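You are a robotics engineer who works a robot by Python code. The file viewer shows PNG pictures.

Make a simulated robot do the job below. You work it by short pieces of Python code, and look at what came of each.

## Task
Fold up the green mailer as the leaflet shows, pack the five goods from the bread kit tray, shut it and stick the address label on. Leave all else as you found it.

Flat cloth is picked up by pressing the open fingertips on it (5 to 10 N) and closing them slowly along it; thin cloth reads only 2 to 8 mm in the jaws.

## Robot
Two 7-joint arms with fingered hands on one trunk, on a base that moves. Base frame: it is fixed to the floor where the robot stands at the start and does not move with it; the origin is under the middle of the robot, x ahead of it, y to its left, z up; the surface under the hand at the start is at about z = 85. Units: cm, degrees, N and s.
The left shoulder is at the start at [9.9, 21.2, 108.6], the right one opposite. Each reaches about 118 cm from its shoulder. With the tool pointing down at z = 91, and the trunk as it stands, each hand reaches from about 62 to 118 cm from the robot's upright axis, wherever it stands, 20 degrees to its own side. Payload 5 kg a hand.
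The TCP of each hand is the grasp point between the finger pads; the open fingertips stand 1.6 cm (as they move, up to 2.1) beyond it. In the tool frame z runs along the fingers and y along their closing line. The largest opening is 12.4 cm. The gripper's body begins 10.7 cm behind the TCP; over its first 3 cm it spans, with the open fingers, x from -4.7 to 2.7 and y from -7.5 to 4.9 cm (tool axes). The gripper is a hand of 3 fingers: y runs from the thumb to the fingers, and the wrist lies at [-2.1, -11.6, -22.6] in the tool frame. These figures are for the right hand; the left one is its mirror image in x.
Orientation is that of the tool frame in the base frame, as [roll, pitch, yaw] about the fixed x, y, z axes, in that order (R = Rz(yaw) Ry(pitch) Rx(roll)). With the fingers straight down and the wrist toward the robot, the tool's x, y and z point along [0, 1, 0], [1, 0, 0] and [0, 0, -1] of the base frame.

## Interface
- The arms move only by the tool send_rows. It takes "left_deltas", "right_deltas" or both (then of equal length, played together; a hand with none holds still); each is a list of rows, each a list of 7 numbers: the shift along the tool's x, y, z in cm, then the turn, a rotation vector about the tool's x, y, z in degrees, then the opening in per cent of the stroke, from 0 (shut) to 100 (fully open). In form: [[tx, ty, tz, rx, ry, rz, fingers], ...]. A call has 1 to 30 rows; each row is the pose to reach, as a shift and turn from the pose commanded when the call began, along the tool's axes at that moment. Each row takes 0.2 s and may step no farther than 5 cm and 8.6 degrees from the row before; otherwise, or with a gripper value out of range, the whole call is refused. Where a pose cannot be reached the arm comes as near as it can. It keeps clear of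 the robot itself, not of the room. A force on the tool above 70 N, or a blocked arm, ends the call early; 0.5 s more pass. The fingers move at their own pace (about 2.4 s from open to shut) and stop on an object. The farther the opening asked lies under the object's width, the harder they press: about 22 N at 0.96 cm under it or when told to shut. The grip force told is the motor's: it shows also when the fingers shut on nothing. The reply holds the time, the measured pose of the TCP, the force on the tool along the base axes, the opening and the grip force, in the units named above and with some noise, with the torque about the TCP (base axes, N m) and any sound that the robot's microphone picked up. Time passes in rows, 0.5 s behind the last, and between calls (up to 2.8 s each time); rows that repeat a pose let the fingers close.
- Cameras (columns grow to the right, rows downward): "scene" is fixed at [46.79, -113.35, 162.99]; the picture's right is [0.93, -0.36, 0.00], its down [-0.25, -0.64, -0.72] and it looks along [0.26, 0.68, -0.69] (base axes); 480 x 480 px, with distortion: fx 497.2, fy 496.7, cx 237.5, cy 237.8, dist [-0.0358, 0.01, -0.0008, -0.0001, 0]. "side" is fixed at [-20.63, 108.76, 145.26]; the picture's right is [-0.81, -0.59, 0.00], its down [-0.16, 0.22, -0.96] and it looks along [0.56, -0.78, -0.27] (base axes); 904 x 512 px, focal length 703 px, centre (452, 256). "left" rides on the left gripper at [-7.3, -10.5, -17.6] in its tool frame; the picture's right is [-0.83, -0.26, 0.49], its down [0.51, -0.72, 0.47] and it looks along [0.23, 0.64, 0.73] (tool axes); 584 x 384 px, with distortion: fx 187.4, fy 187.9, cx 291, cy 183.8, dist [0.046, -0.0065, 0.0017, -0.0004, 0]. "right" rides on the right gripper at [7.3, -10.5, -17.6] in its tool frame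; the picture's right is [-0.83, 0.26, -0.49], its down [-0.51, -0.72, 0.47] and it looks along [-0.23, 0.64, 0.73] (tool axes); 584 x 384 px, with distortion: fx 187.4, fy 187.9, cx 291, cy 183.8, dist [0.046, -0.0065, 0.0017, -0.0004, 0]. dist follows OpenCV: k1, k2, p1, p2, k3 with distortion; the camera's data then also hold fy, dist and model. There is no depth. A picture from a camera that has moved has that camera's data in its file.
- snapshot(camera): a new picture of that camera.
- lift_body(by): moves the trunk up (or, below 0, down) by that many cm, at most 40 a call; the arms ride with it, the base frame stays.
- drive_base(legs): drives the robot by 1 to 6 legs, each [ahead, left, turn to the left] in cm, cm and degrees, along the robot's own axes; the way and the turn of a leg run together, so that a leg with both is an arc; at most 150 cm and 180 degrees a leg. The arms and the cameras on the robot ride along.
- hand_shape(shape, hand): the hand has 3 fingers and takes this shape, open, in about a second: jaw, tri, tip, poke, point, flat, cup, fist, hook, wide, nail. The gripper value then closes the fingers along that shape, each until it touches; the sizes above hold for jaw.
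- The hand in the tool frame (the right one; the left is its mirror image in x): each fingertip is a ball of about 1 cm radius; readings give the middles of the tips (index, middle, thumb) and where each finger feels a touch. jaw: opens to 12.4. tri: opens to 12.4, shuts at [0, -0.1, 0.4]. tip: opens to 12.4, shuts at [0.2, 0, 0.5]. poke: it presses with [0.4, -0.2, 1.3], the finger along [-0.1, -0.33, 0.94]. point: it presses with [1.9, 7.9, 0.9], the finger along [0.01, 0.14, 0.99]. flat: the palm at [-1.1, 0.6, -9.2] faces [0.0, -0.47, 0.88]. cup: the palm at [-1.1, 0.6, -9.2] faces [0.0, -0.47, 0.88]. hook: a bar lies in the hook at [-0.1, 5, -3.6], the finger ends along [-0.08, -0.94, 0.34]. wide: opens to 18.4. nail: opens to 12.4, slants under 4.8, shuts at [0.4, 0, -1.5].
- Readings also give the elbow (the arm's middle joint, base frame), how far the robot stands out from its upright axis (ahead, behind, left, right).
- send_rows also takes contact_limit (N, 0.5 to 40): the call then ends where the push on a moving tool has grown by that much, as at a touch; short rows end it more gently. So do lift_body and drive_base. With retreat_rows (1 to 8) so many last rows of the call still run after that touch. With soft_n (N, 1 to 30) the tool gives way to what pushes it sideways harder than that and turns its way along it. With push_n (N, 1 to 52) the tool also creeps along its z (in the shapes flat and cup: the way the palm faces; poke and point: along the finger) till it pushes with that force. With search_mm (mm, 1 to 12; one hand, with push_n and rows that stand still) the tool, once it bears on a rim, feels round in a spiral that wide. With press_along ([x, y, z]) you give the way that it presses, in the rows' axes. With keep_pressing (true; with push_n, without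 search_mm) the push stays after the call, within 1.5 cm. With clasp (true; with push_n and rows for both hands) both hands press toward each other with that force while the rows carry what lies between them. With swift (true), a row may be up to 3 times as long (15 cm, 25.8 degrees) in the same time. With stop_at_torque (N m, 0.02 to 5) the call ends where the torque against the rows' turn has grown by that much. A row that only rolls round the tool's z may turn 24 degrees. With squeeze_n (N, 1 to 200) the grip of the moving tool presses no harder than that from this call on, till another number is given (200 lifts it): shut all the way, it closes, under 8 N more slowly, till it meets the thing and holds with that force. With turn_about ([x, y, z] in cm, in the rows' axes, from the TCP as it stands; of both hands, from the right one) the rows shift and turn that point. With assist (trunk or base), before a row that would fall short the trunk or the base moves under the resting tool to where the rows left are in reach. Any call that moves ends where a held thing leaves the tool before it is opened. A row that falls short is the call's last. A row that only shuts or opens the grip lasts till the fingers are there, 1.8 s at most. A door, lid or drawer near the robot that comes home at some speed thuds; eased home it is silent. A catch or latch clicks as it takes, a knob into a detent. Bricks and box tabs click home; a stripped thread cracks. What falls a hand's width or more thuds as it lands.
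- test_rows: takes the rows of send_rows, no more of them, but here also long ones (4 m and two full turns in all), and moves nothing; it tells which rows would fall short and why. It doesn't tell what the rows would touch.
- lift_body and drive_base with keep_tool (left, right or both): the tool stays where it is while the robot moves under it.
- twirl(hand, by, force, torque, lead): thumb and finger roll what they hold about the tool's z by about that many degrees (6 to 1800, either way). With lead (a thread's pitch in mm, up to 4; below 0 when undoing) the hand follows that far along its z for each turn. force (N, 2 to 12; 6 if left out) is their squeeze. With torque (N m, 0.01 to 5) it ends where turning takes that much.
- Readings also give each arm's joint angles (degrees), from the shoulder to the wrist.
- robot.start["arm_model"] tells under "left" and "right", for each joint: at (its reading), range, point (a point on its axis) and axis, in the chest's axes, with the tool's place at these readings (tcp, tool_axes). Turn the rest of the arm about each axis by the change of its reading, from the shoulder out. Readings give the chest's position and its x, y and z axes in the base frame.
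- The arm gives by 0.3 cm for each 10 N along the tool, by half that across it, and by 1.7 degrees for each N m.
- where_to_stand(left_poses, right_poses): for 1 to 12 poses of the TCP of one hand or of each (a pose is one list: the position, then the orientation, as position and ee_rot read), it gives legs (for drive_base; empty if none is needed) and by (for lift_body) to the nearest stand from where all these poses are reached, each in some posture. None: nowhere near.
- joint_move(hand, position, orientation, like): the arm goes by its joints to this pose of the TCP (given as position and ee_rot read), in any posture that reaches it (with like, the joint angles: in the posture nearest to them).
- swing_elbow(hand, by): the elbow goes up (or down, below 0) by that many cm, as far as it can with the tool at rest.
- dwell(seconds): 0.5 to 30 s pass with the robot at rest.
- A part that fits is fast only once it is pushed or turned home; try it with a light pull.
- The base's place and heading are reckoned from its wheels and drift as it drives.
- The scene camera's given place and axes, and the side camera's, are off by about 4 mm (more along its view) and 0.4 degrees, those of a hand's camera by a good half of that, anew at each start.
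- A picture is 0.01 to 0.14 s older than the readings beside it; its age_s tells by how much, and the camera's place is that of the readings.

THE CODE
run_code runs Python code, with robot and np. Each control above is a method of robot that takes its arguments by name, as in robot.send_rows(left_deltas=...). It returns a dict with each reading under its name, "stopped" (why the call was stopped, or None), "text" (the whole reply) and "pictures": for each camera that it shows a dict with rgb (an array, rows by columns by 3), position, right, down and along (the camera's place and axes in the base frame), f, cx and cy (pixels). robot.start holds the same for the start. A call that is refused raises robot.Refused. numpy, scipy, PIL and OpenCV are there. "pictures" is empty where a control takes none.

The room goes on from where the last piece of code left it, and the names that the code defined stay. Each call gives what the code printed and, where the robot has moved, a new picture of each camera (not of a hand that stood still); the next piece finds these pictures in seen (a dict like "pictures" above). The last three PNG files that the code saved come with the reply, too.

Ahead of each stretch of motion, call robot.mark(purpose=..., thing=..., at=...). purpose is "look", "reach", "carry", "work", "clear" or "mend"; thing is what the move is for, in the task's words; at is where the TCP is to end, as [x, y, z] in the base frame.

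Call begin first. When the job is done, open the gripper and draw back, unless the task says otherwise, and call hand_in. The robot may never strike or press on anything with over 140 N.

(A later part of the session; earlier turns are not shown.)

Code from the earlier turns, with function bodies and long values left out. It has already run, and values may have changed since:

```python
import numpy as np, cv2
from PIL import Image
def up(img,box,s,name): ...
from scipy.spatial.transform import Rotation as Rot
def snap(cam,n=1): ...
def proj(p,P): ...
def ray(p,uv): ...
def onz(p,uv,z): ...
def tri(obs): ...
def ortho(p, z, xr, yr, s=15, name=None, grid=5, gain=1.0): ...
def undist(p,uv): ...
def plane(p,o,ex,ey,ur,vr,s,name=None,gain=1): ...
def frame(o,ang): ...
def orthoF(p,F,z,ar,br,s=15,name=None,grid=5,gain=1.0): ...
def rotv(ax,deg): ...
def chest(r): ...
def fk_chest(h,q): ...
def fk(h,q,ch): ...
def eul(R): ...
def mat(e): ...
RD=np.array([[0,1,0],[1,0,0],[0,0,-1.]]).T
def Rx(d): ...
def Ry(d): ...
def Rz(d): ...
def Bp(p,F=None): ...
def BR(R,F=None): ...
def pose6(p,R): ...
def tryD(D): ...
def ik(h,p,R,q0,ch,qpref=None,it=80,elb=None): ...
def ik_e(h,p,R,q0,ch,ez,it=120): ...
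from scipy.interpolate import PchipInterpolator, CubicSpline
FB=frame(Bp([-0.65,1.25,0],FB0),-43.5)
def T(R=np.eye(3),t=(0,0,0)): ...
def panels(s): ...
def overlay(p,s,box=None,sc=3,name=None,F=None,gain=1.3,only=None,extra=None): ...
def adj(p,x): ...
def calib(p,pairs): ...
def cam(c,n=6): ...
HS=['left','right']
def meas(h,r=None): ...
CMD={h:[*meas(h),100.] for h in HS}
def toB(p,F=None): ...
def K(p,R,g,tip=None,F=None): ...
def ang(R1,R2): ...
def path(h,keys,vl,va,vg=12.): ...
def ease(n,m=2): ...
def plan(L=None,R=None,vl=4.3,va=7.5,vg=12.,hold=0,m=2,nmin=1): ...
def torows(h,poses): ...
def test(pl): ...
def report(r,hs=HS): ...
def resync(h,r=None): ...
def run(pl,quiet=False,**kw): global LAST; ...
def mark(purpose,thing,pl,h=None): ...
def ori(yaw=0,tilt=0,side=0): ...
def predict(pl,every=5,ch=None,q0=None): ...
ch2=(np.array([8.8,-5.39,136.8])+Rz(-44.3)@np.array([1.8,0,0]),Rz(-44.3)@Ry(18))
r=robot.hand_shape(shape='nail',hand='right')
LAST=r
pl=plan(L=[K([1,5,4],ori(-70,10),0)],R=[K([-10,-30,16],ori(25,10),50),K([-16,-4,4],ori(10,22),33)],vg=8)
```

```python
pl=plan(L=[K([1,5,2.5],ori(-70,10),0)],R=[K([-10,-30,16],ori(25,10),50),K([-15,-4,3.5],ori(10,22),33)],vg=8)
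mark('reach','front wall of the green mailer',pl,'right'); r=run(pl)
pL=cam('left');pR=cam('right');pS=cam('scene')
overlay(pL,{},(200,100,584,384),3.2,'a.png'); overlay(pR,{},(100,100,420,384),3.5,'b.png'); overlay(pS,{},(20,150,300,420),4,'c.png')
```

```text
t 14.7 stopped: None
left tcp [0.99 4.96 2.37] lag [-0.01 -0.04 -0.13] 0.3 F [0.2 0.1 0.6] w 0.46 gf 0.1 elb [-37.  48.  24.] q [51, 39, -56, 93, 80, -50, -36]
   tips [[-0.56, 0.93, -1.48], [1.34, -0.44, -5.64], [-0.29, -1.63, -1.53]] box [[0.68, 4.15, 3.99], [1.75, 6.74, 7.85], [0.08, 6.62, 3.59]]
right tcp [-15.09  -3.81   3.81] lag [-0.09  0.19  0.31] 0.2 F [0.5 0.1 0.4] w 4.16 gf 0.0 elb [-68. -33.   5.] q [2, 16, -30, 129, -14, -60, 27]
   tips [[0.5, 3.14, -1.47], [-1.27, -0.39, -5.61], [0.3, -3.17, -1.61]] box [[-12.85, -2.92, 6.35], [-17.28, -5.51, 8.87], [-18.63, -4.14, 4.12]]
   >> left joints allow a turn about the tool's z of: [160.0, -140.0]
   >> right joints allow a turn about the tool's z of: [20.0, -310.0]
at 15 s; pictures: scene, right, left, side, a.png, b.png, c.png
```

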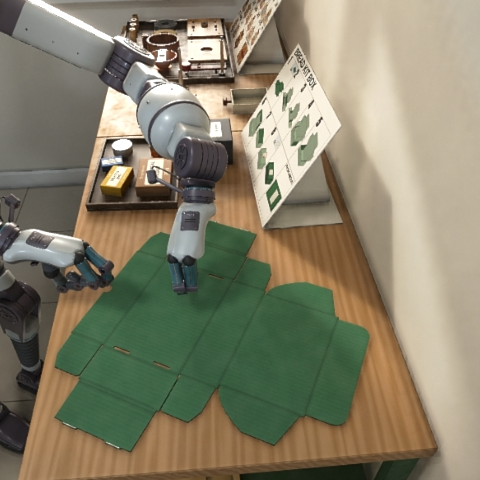

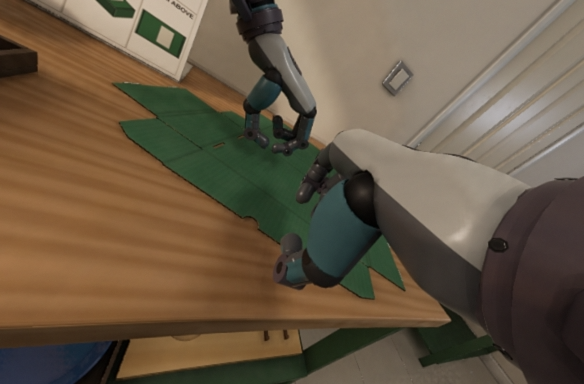

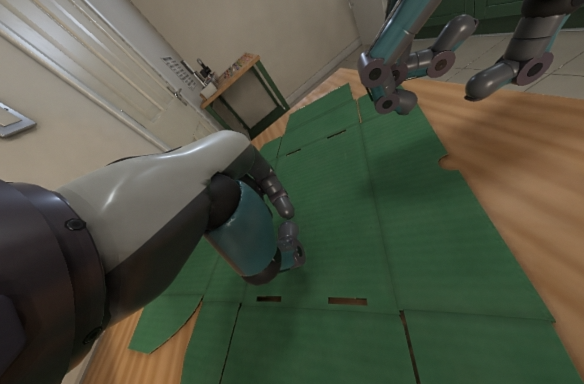

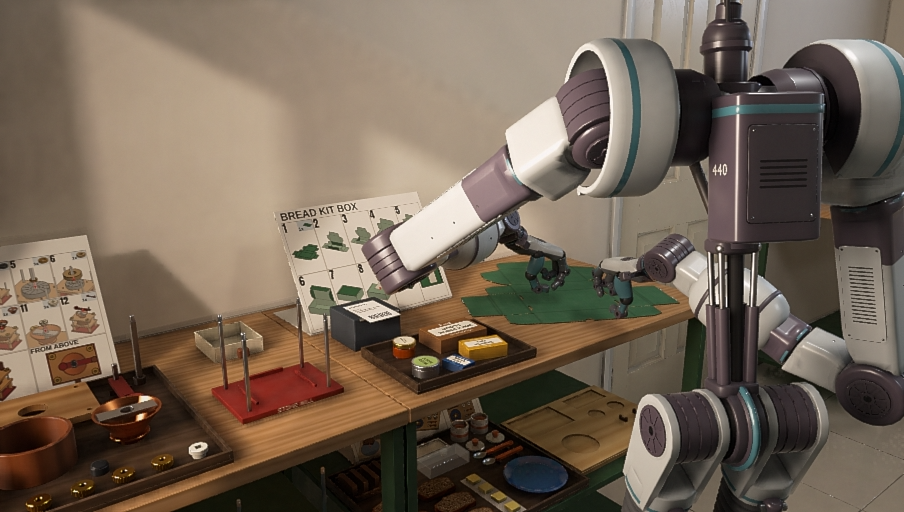

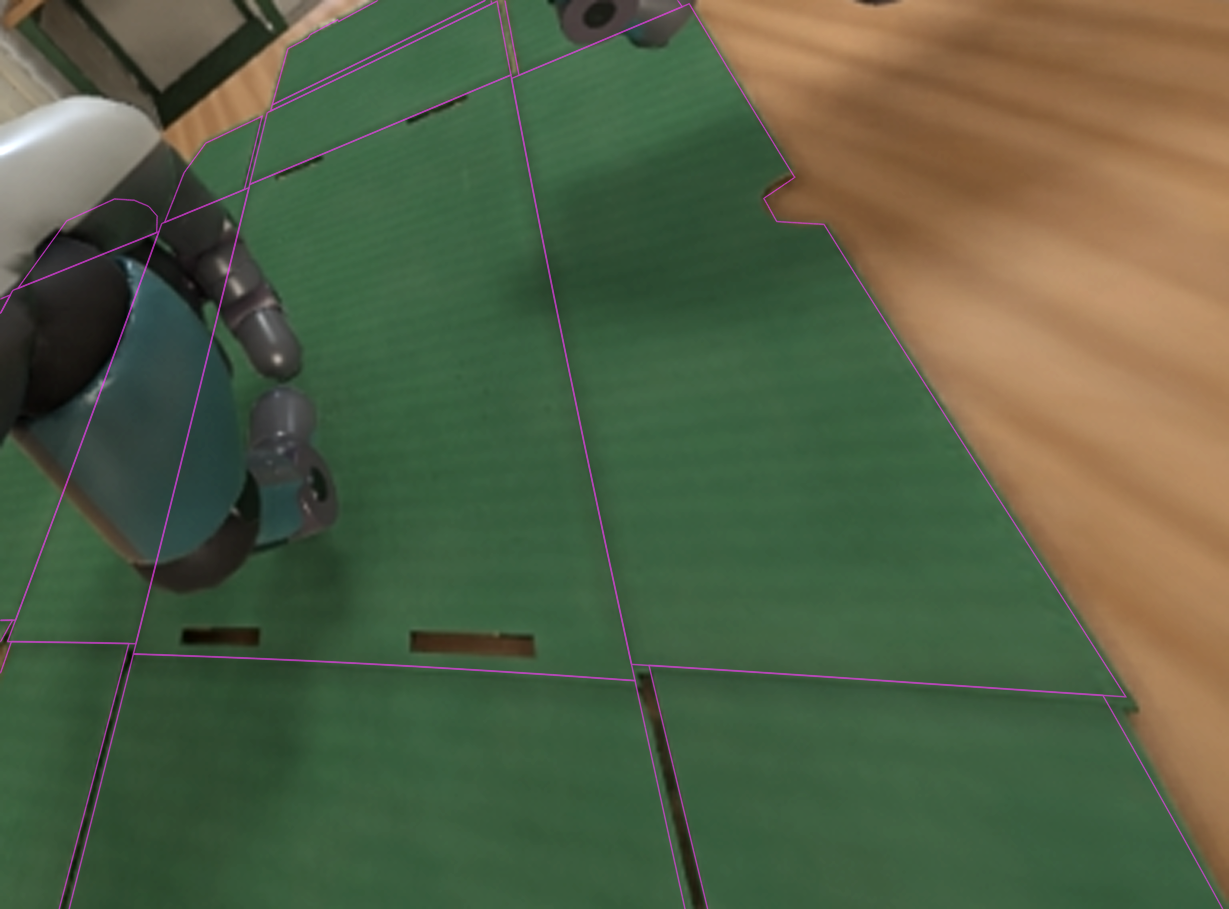

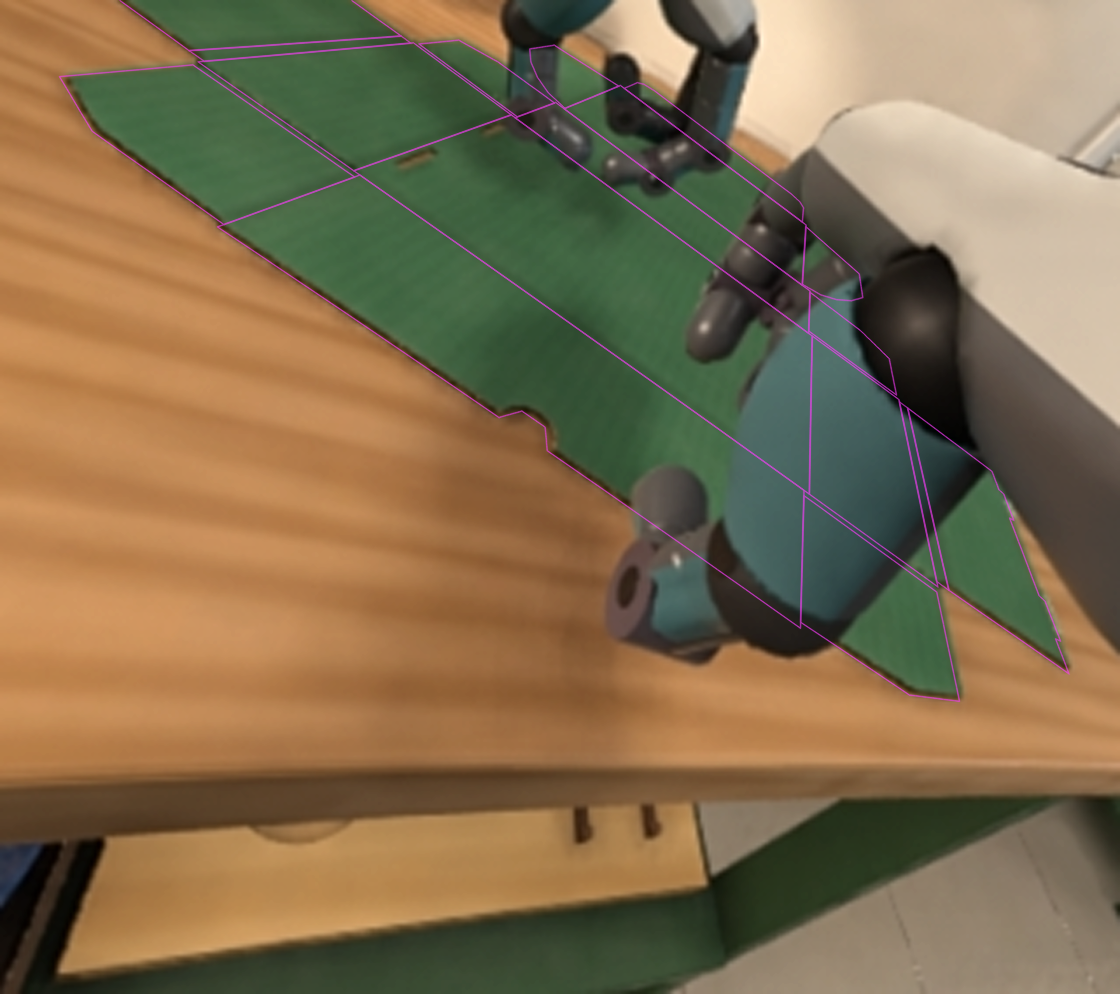

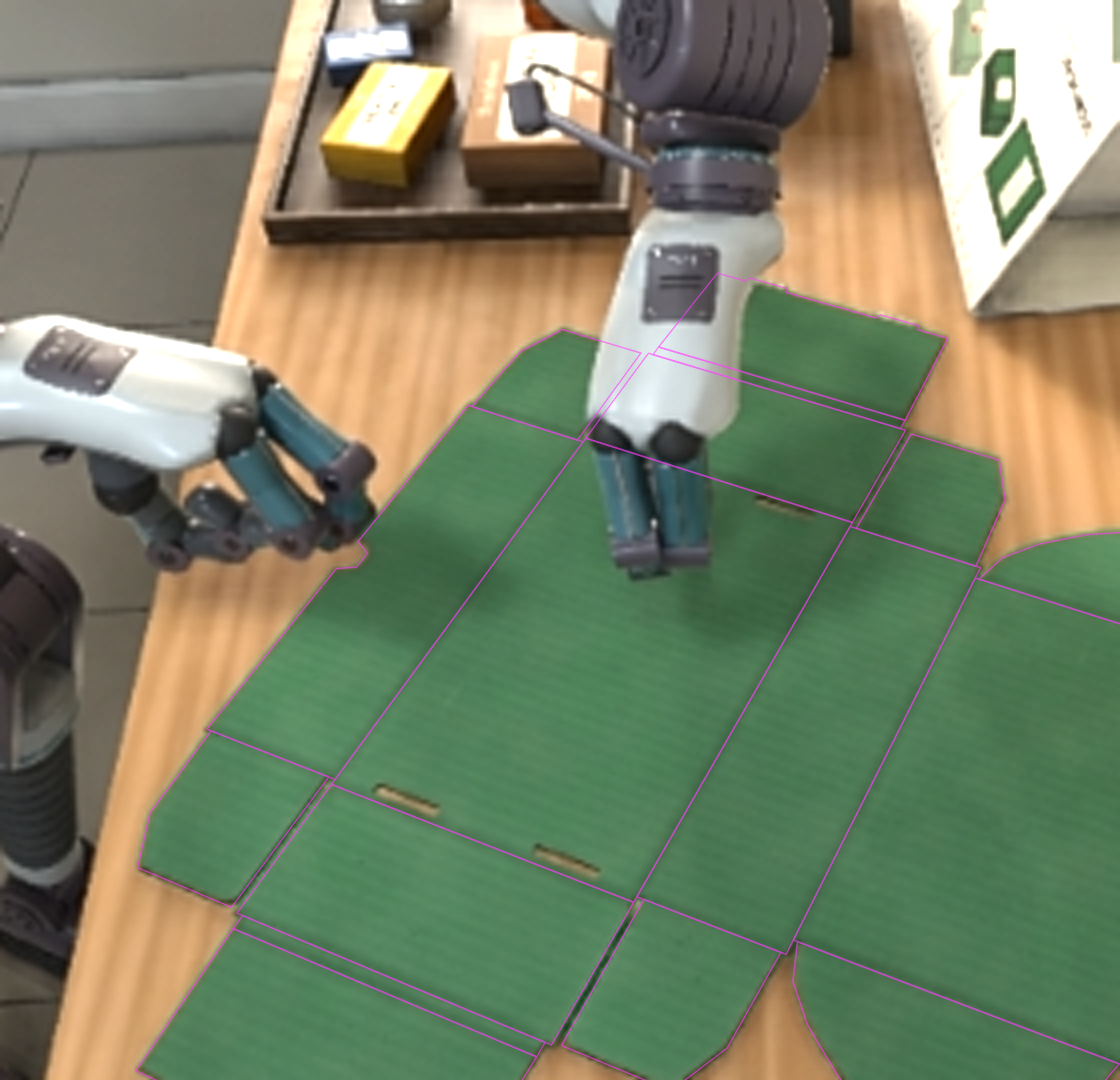

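```python
pL=cam('left',20);pR=cam('right',20);pD=cam('side',12)
tipsW=lambda h:[meas(h)[0]+meas(h)[1]@np.array(t) for t in LAST[h+'_fingertips']]
overlay(pL,None,(350,0,584,130),5.5,'a.png',gain=1.9,extra=tipsW('right'))
overlay(pR,None,(225,70,335,170),10,'b.png',gain=1.9,extra=tipsW('left'))
overlay(pD,None,(510,230,660,330),8,'c.png',gain=1.9,extra=tipsW('left')+tipsW('right'))
```

```text
at 15 s; pictures: a.png, b.png, c.png
```

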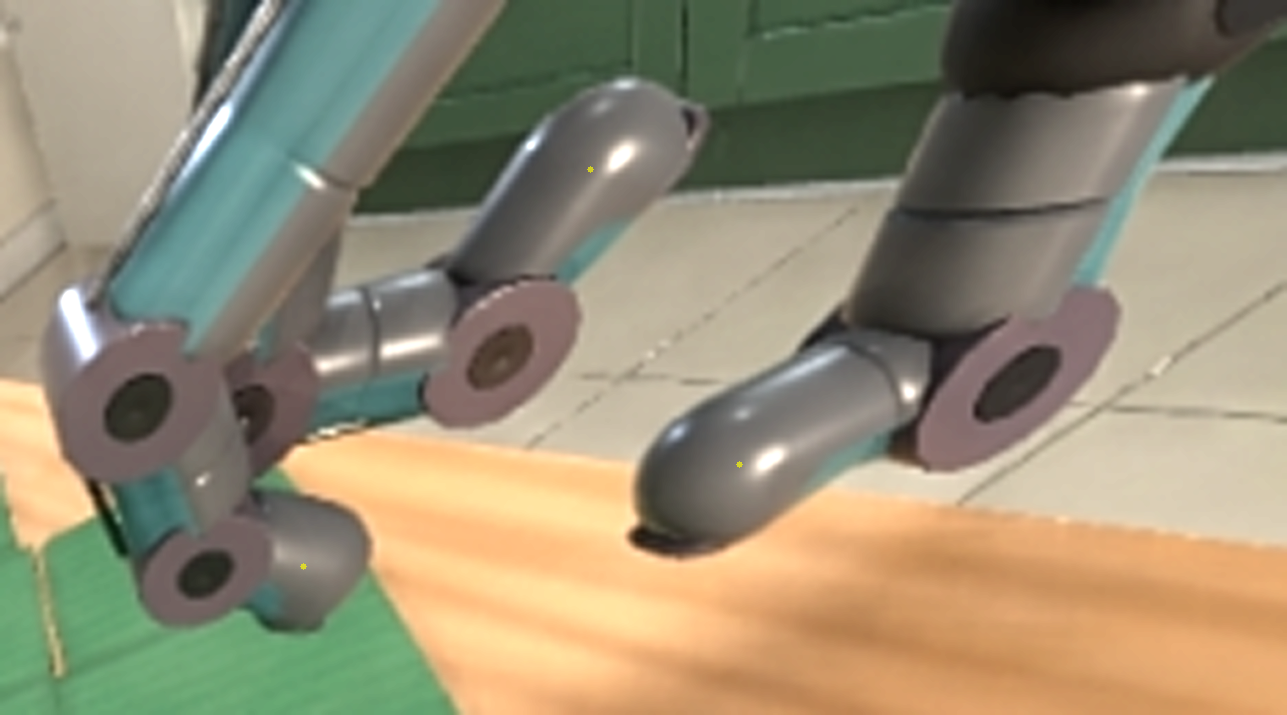

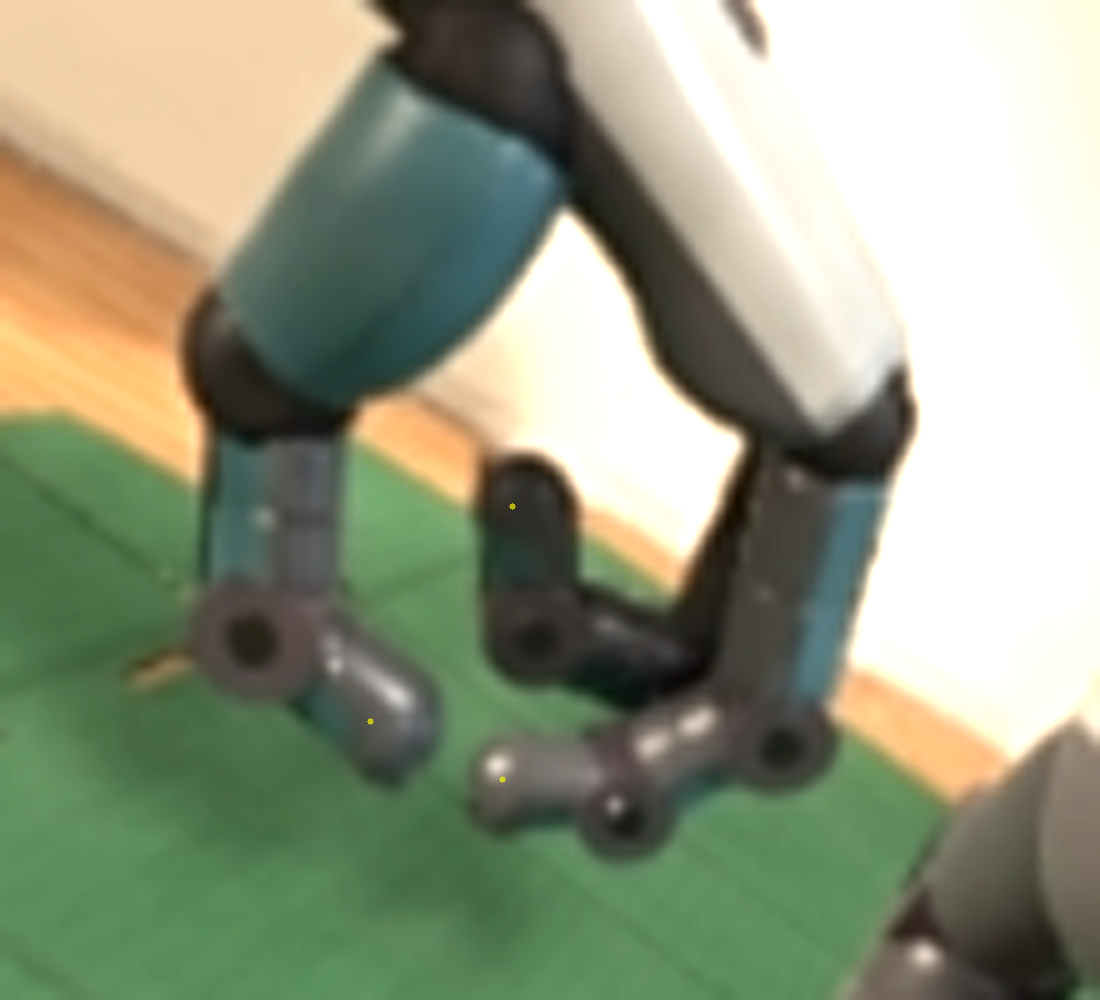

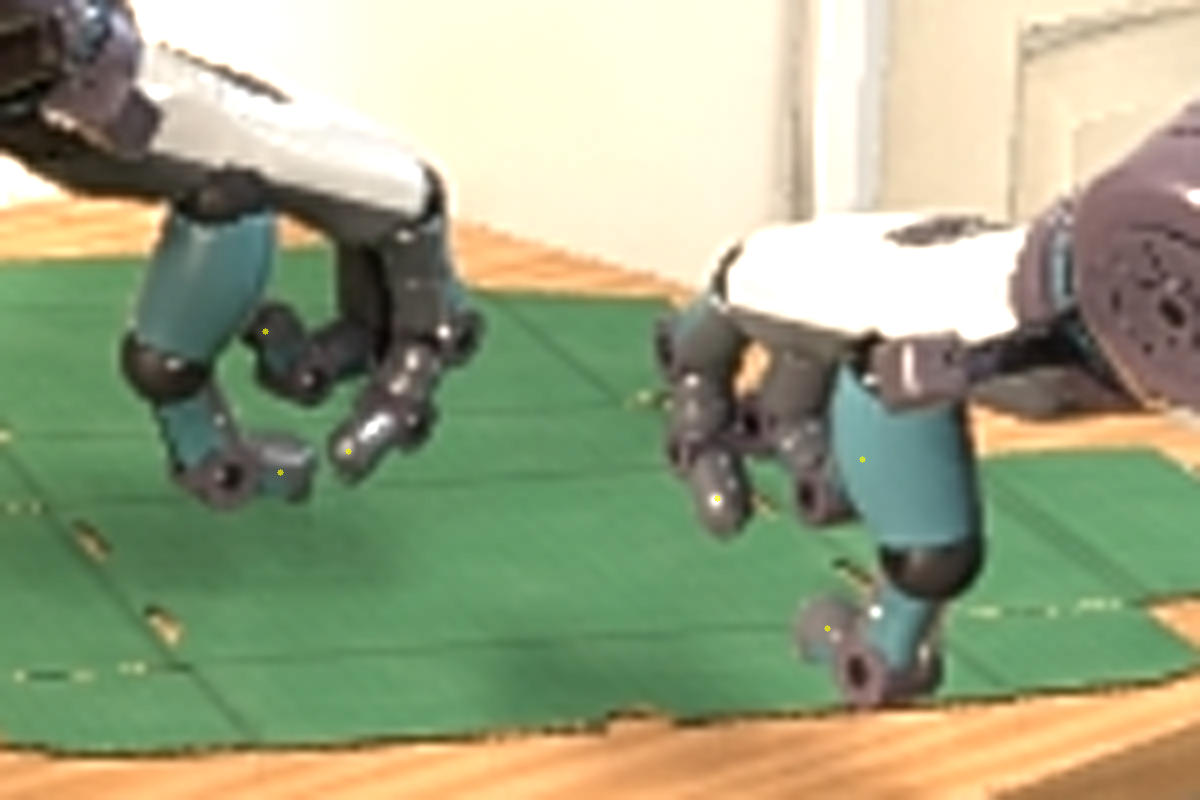

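```python
def toolview(p,h,x,yr=(-11,10),zr=(-10,3),s=60,name=None,gain=1.9):
    o,R=meas(h)
    im=plane(p,o+R[:,0]*x,R[:,1],-R[:,2],yr,(-zr[1],-zr[0]),s,None,gain); oo=im.copy()
    for y in range(yr[0],yr[1]+1):
        c=int((y-yr[0])*s); cv2.line(oo,(c,0),(c,im.shape[0]),(255,255,255),1)
        for I in (im,oo): cv2.putText(I,str(y),(c+2,12),0,0.45,(255,255,0),1)
    for z in range(zr[0],zr[1]+1):
        c=int((z-zr[0])*s); cv2.line(oo,(0,c),(im.shape[1],c),(255,255,255),1)
        for I in (im,oo): cv2.putText(I,str(z),(2,c-2),0,0.45,(255,255,0),1)
    im=cv2.addWeighted(im,0.75,oo,0.25,0)
    if name: Image.fromarray(im).save(name)
toolview(pL,'right',0.3,name='a.png'); toolview(pR,'left',-0.4,name='b.png')
```

```text
at 15 s; pictures: a.png, b.png
```

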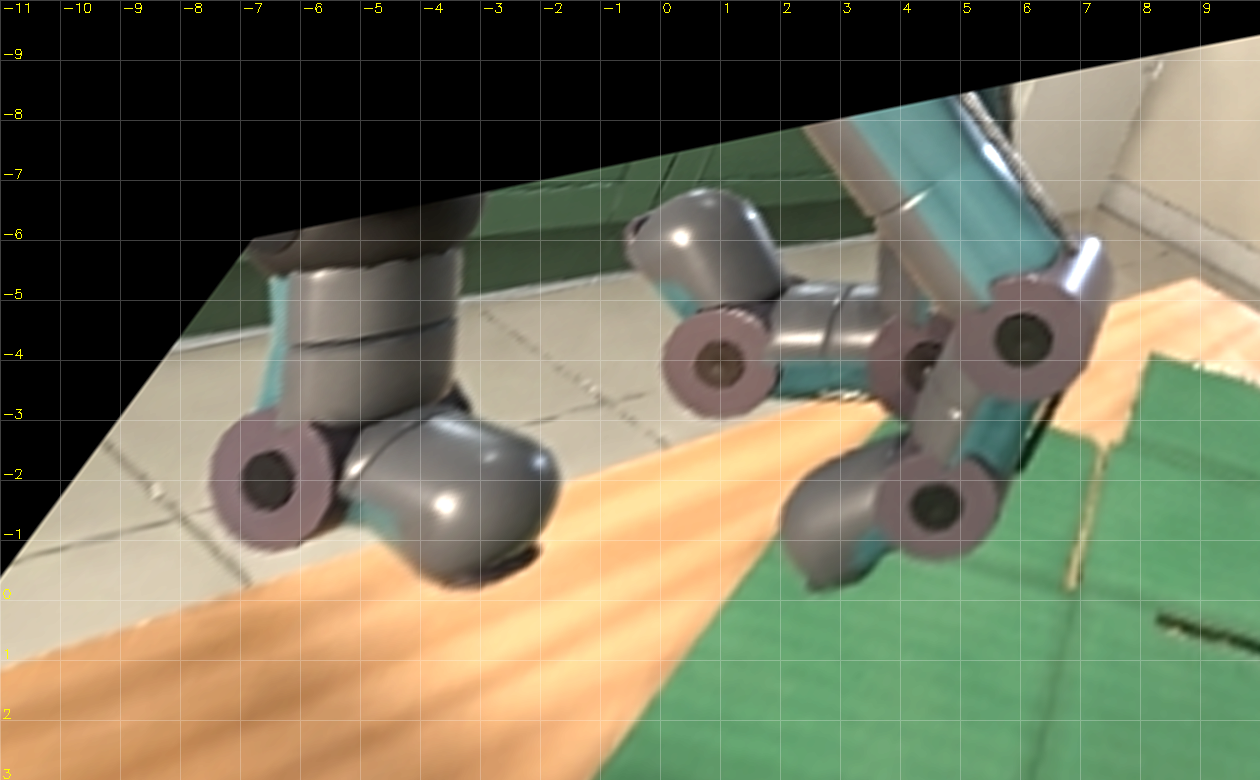

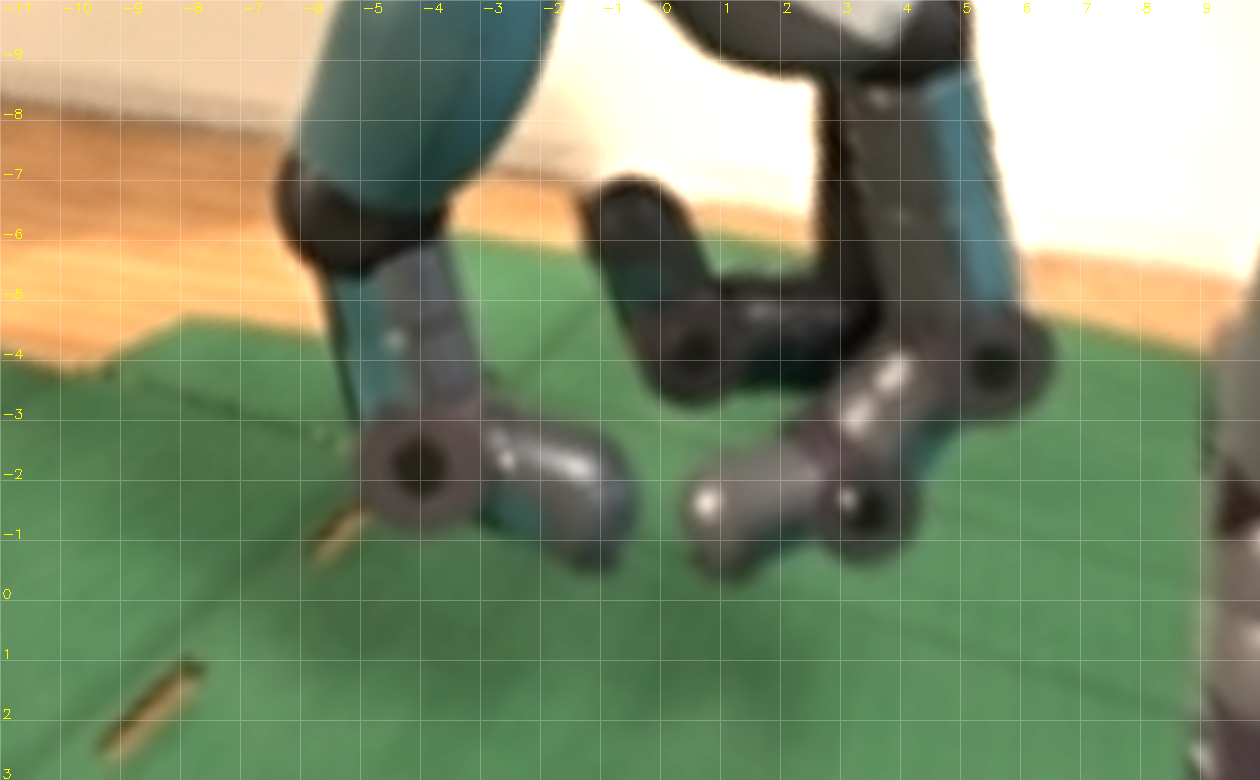

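```python
NR=np.array([0.3,-2.55,-0.45]); NL=np.array([-0.3,-2.55,-0.45])
pl=plan(L=[K([1.2,5,0.5],ori(-72,4),0)],R=[K([-16.2,-4.5,0.7],ori(2,7),33,tip=NR)],vl=2.0,va=6)
mark('reach','base panel of the green mailer',pl,'left'); r=run(pl,quiet=True)
def press(h,n,rows=5,**kw):
    pl={h:[tuple(CMD[h])]*rows}; return run(pl,push_n=n,**kw)
robot.mark(purpose='work',thing='hold the green mailer down',at=[round(float(x),1) for x in Bp([1.2,5,-0.2])])
r=press('left',12,5,keep_pressing=True)
```

```text
t 17.8 stopped: None
left tcp [ 1.03  4.91 -0.4 ] lag [-0.03  0.05  0.36] 0.0 F [-1.6  2.7 11.8] w 0.0 gf 21.5 elb [-35.  47.  24.] q [53, 37, -59, 90, 77, -53, -36]
   tips [[-0.64, 0.45, -1.57], [1.35, -0.33, -7.15], [-0.1, -0.8, -1.79]] box [[0.52, 4.39, 1.2], [2.02, 6.14, 6.71], [0.64, 5.76, 1.32]]
right tcp [-13.8   -4.75   0.88] lag [-0.2  -0.04  0.32] 0.2 F [-0.3  0.1  0.6] w 4.16 gf 0.0 elb [-62. -31.   5.] q [10, 13, -30, 124, -10, -79, 30]
   tips [[0.5, 3.14, -1.47], [-1.27, -0.39, -5.61], [0.3, -3.17, -1.61]] box [[-10.88, -4.14, 2.71], [-14.82, -6.03, 6.41], [-17.15, -4.55, 2.1]]
   >> left_mean force: [1.11, 1.54, 7.61]
   >> left_still pressing with: 12
   >> right_mean force: [-0.11, 0.11, 0.24]
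   >> left joints allow a turn about the tool's z of: [150.0, -140.0]
at 18 s; pictures: scene, right, left, side
```

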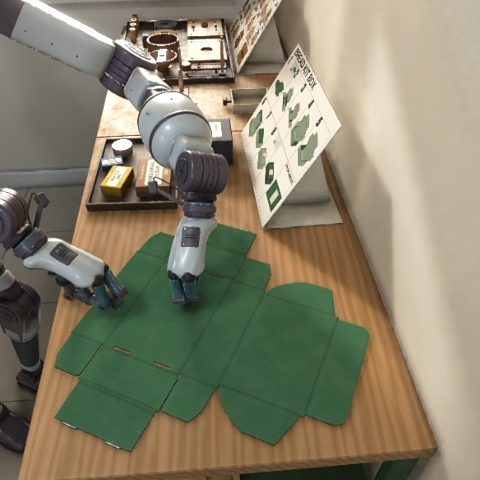

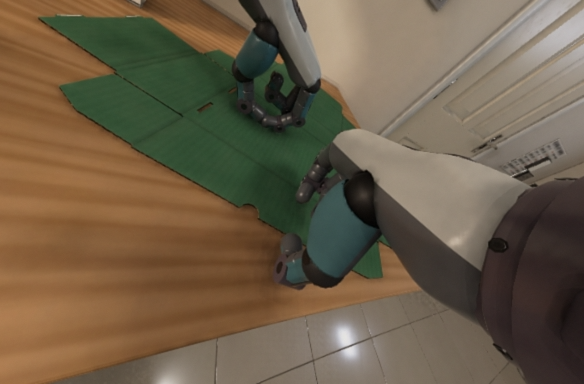

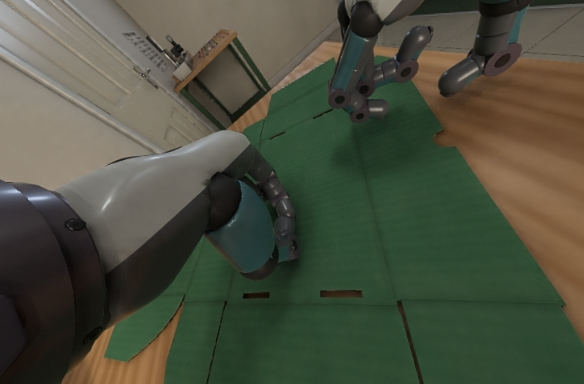

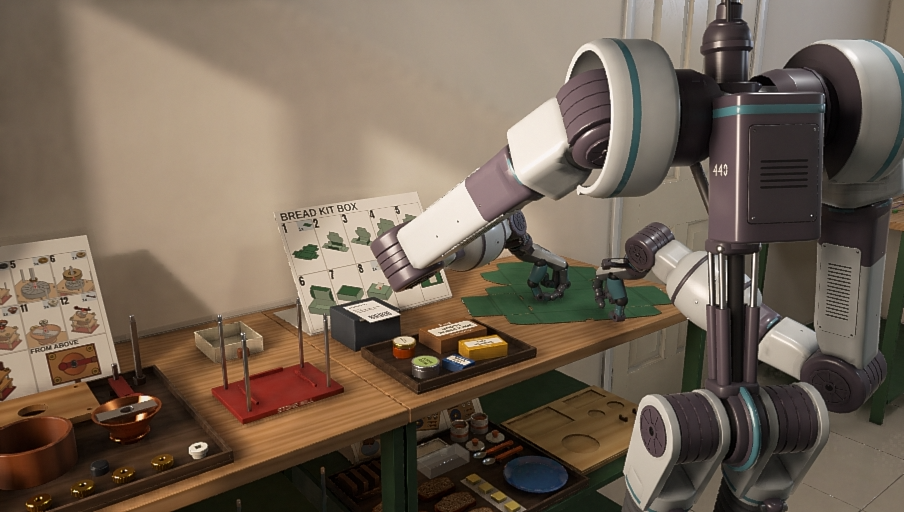

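```python
resync('right')
def rel(h,d=(0,0,0),g=None,R=None,about=None):
    p,R0,g0=CMD[h]; p=p+FB['R']@np.array(d,float); R1=R0 if R is None else FB['R']@R@FB['R'].T@R0
    if about is not None: p=p+(R0-R1)@np.array(about,float)
    return (p,R1,g0 if g is None else float(g))
def line(h,d,n,g=None):
    return {h:[rel(h,np.array(d,float)*(i+1)/n,g) for i in range(n)]}
robot.mark(purpose='reach',thing='front wall of the green mailer',at=[round(float(x),1) for x in Bp([-12.3,-4.7,-0.1])])
r=run(line('right',[0.5,0,-0.7],2),quiet=True)
r=press('right',3,4)
pl=line('right',[1.5,0,0],10); r=run(pl,contact_limit=4.5)
pL=cam('left',12); toolview(pL,'right',0.3,name='a.png'); overlay(pL,{},(330,0,584,170),5,'b.png',gain=1.7)
```

```text
t 20.5 stopped: None
left tcp [ 1.05  4.91 -0.39] lag [-0.01  0.05  0.37] 0.3 F [-2.4  2.1 12.4] w 0.0 gf 22.4 elb [-35.  46.  24.] q [53, 37, -59, 90, 77, -53, -36]
   tips [[-0.64, 0.45, -1.57], [1.35, -0.33, -7.15], [-0.1, -0.8, -1.79]] box [[0.53, 4.4, 1.21], [2.01, 6.16, 6.72], [0.65, 5.77, 1.33]]
right tcp [-13.18  -4.71  -0.18] lag [-0.    0.02  0.07] 0.0 F [0.2 1.1 2.4] w 4.16 gf 0.0 elb [-62. -30.   5.] q [10, 13, -30, 122, -10, -78, 30]
   tips [[0.5, 3.14, -1.47], [-1.27, -0.39, -5.61], [0.3, -3.17, -1.61]] box [[-10.26, -4.11, 1.65], [-14.19, -6.0, 5.35], [-16.53, -4.52, 1.04]]
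   >> left_mean force: [0.17, 3.01, 10.36]
   >> left_still pressing with: 12
   >> right_mean force: [0.04, 0.04, 1.12]
   >> right_touch: [-, -, [0.28, -3.27, -0.62]]
   >> right joints allow a turn about the tool's z of: [30.0, -280.0]
t 21.9 stopped: stopped in row 4 (right hand): the force on the tool changed by as much as was asked; the commanded pose now lies on the row's line, as far along as the tool got
left tcp [ 1.04  4.9  -0.39] lag [-0.02  0.05  0.37] 0.1 F [-1.6  2.5 12.5] w 0.0 gf 21.7 elb [-35.  47.  24.] q [53, 37, -59, 90, 77, -53, -36]
   tips [[-0.64, 0.45, -1.57], [1.35, -0.33, -7.15], [-0.1, -0.8, -1.79]] box [[0.53, 4.39, 1.21], [2.02, 6.13, 6.72], [0.65, 5.75, 1.33]]
right tcp [-12.87  -4.85  -0.2 ] lag [-0.02 -0.02  0.09] 0.0 F [-1.  -1.2  3. ] w 4.16 gf 0.0 elb [-61. -30.   5.] q [10, 12, -30, 122, -10, -78, 30]
   tips [[0.5, 3.14, -1.47], [-1.27, -0.39, -5.61], [0.17, -3.22, -1.61]] box [[-9.94, -4.25, 1.63], [-13.86, -6.15, 5.33], [-16.26, -4.8, 1.02]]
   >> left_still pressing with: 12
   >> right_touch: [-, -, [0.08, -3.03, -0.55]]
   >> right joints allow a turn about the tool's z of: [30.0, -280.0]
   >> stopped in row 4 (right hand): the force on the tool changed by as much as was asked; the commanded pose now lies on the row's line, as far along as the tool got
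at 22 s; pictures: scene, right, side, a.png, b.png
```

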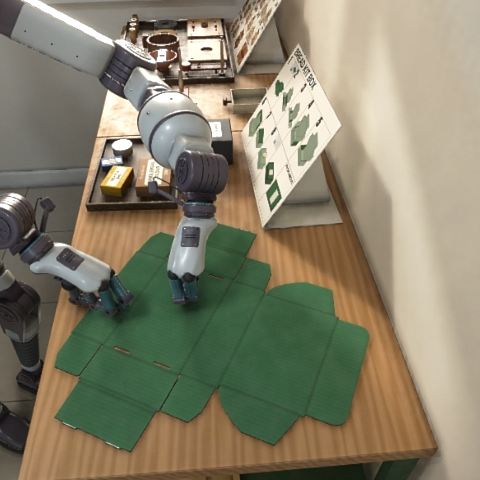

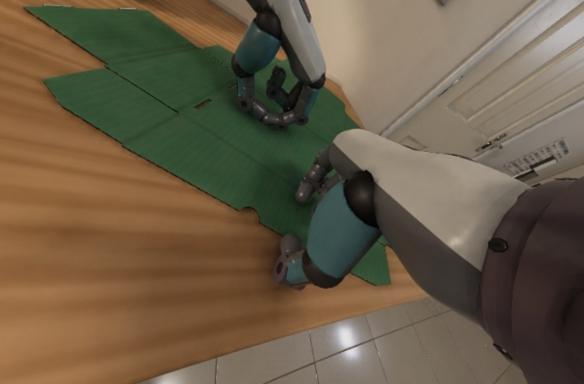

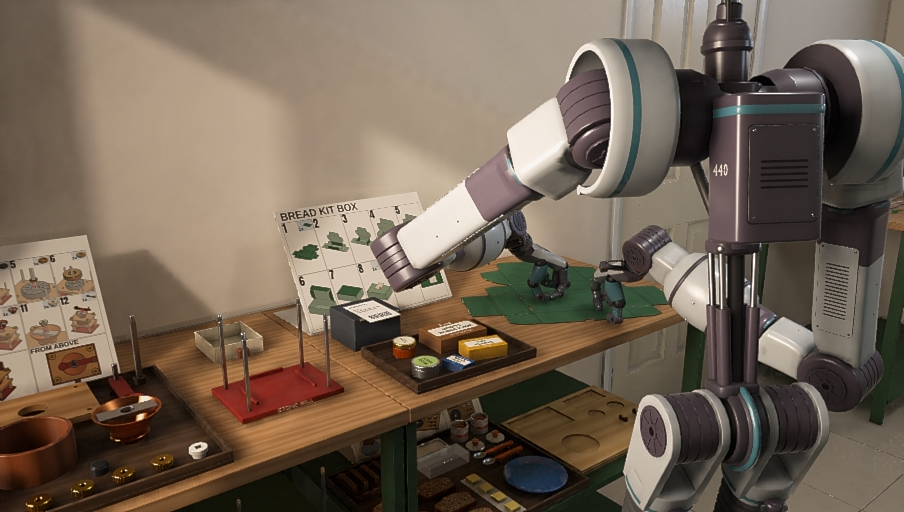

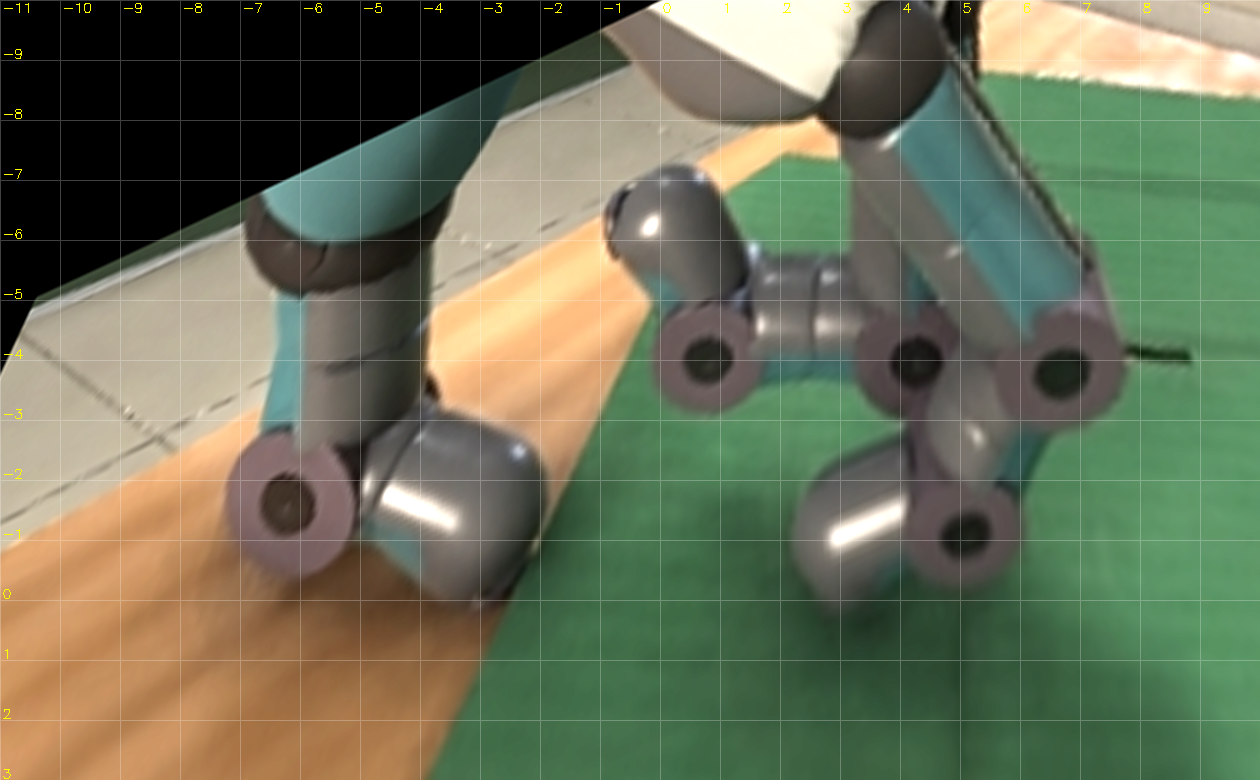

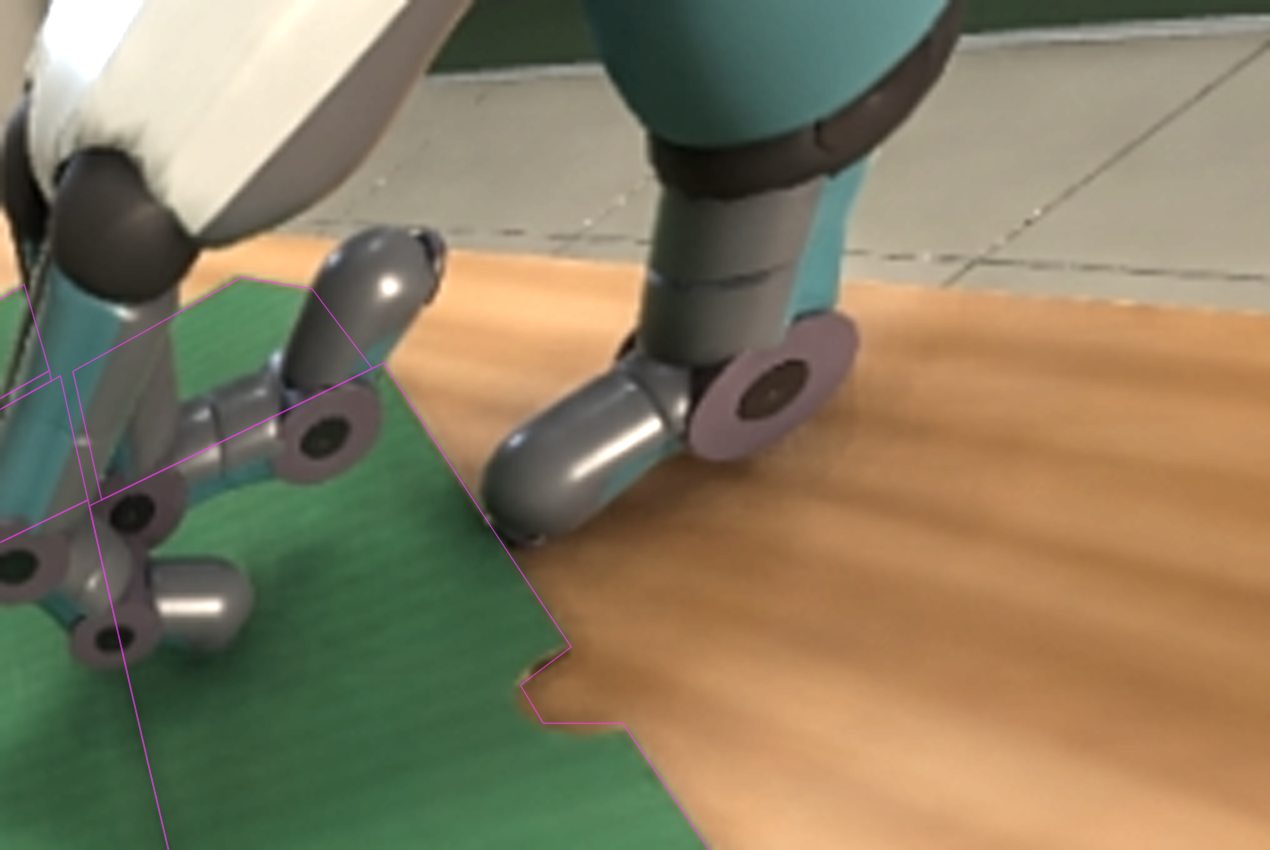

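```python
TB=np.array([0.3,-3.17,-1.61])
robot.mark(purpose='work',thing='front wall of the green mailer',at=[round(float(x),1) for x in Bp([-12.5,-4.8,-0.4])])
pl={'right':[rel('right',[0.4*u,0,0],R=Ry(3.5*min(1,1.5*u)),about=TB) for u in (0.25,0.5,0.75,1)]}
r=run(pl)
pL=cam('left',12); toolview(pL,'right',0.3,name='a.png'); overlay(pL,None,(400,40,520,140),10,'b.png',gain=1.7)
```

```text
t 23.2 stopped: None
left tcp [ 1.07  4.89 -0.39] lag [0.01 0.03 0.37] 0.2 F [-0.5  1.7 11.4] w 0.0 gf 21.9 elb [-35.  47.  24.] q [53, 37, -59, 90, 77, -53, -36]
   tips [[-0.64, 0.45, -1.57], [1.35, -0.33, -7.15], [-0.1, -0.8, -1.79]] box [[0.55, 4.37, 1.21], [2.04, 6.13, 6.72], [0.67, 5.74, 1.33]]
right tcp [-12.59  -4.76  -0.41] lag [-0.06  0.07  0.08] 0.8 F [-5.4 -2.3  4.4] w 4.09 gf 0.1 elb [-60. -30.   5.] q [12, 12, -29, 121, -8, -81, 29]
   tips [[0.42, 2.95, -1.46], [-1.27, -0.39, -5.61], [0.31, -3.32, -1.61]] box [[-9.76, -4.26, 1.25], [-13.31, -6.1, 5.15], [-16.02, -4.58, 0.97]]
   >> left_still pressing with: 12
   >> right_touch: [[0.87, 2.54, -0.4], -, [-0.11, -2.68, -0.52]]
   >> right joints allow a turn about the tool's z of: [40.0, -260.0]
at 23 s; pictures: scene, side, a.png, b.png
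```

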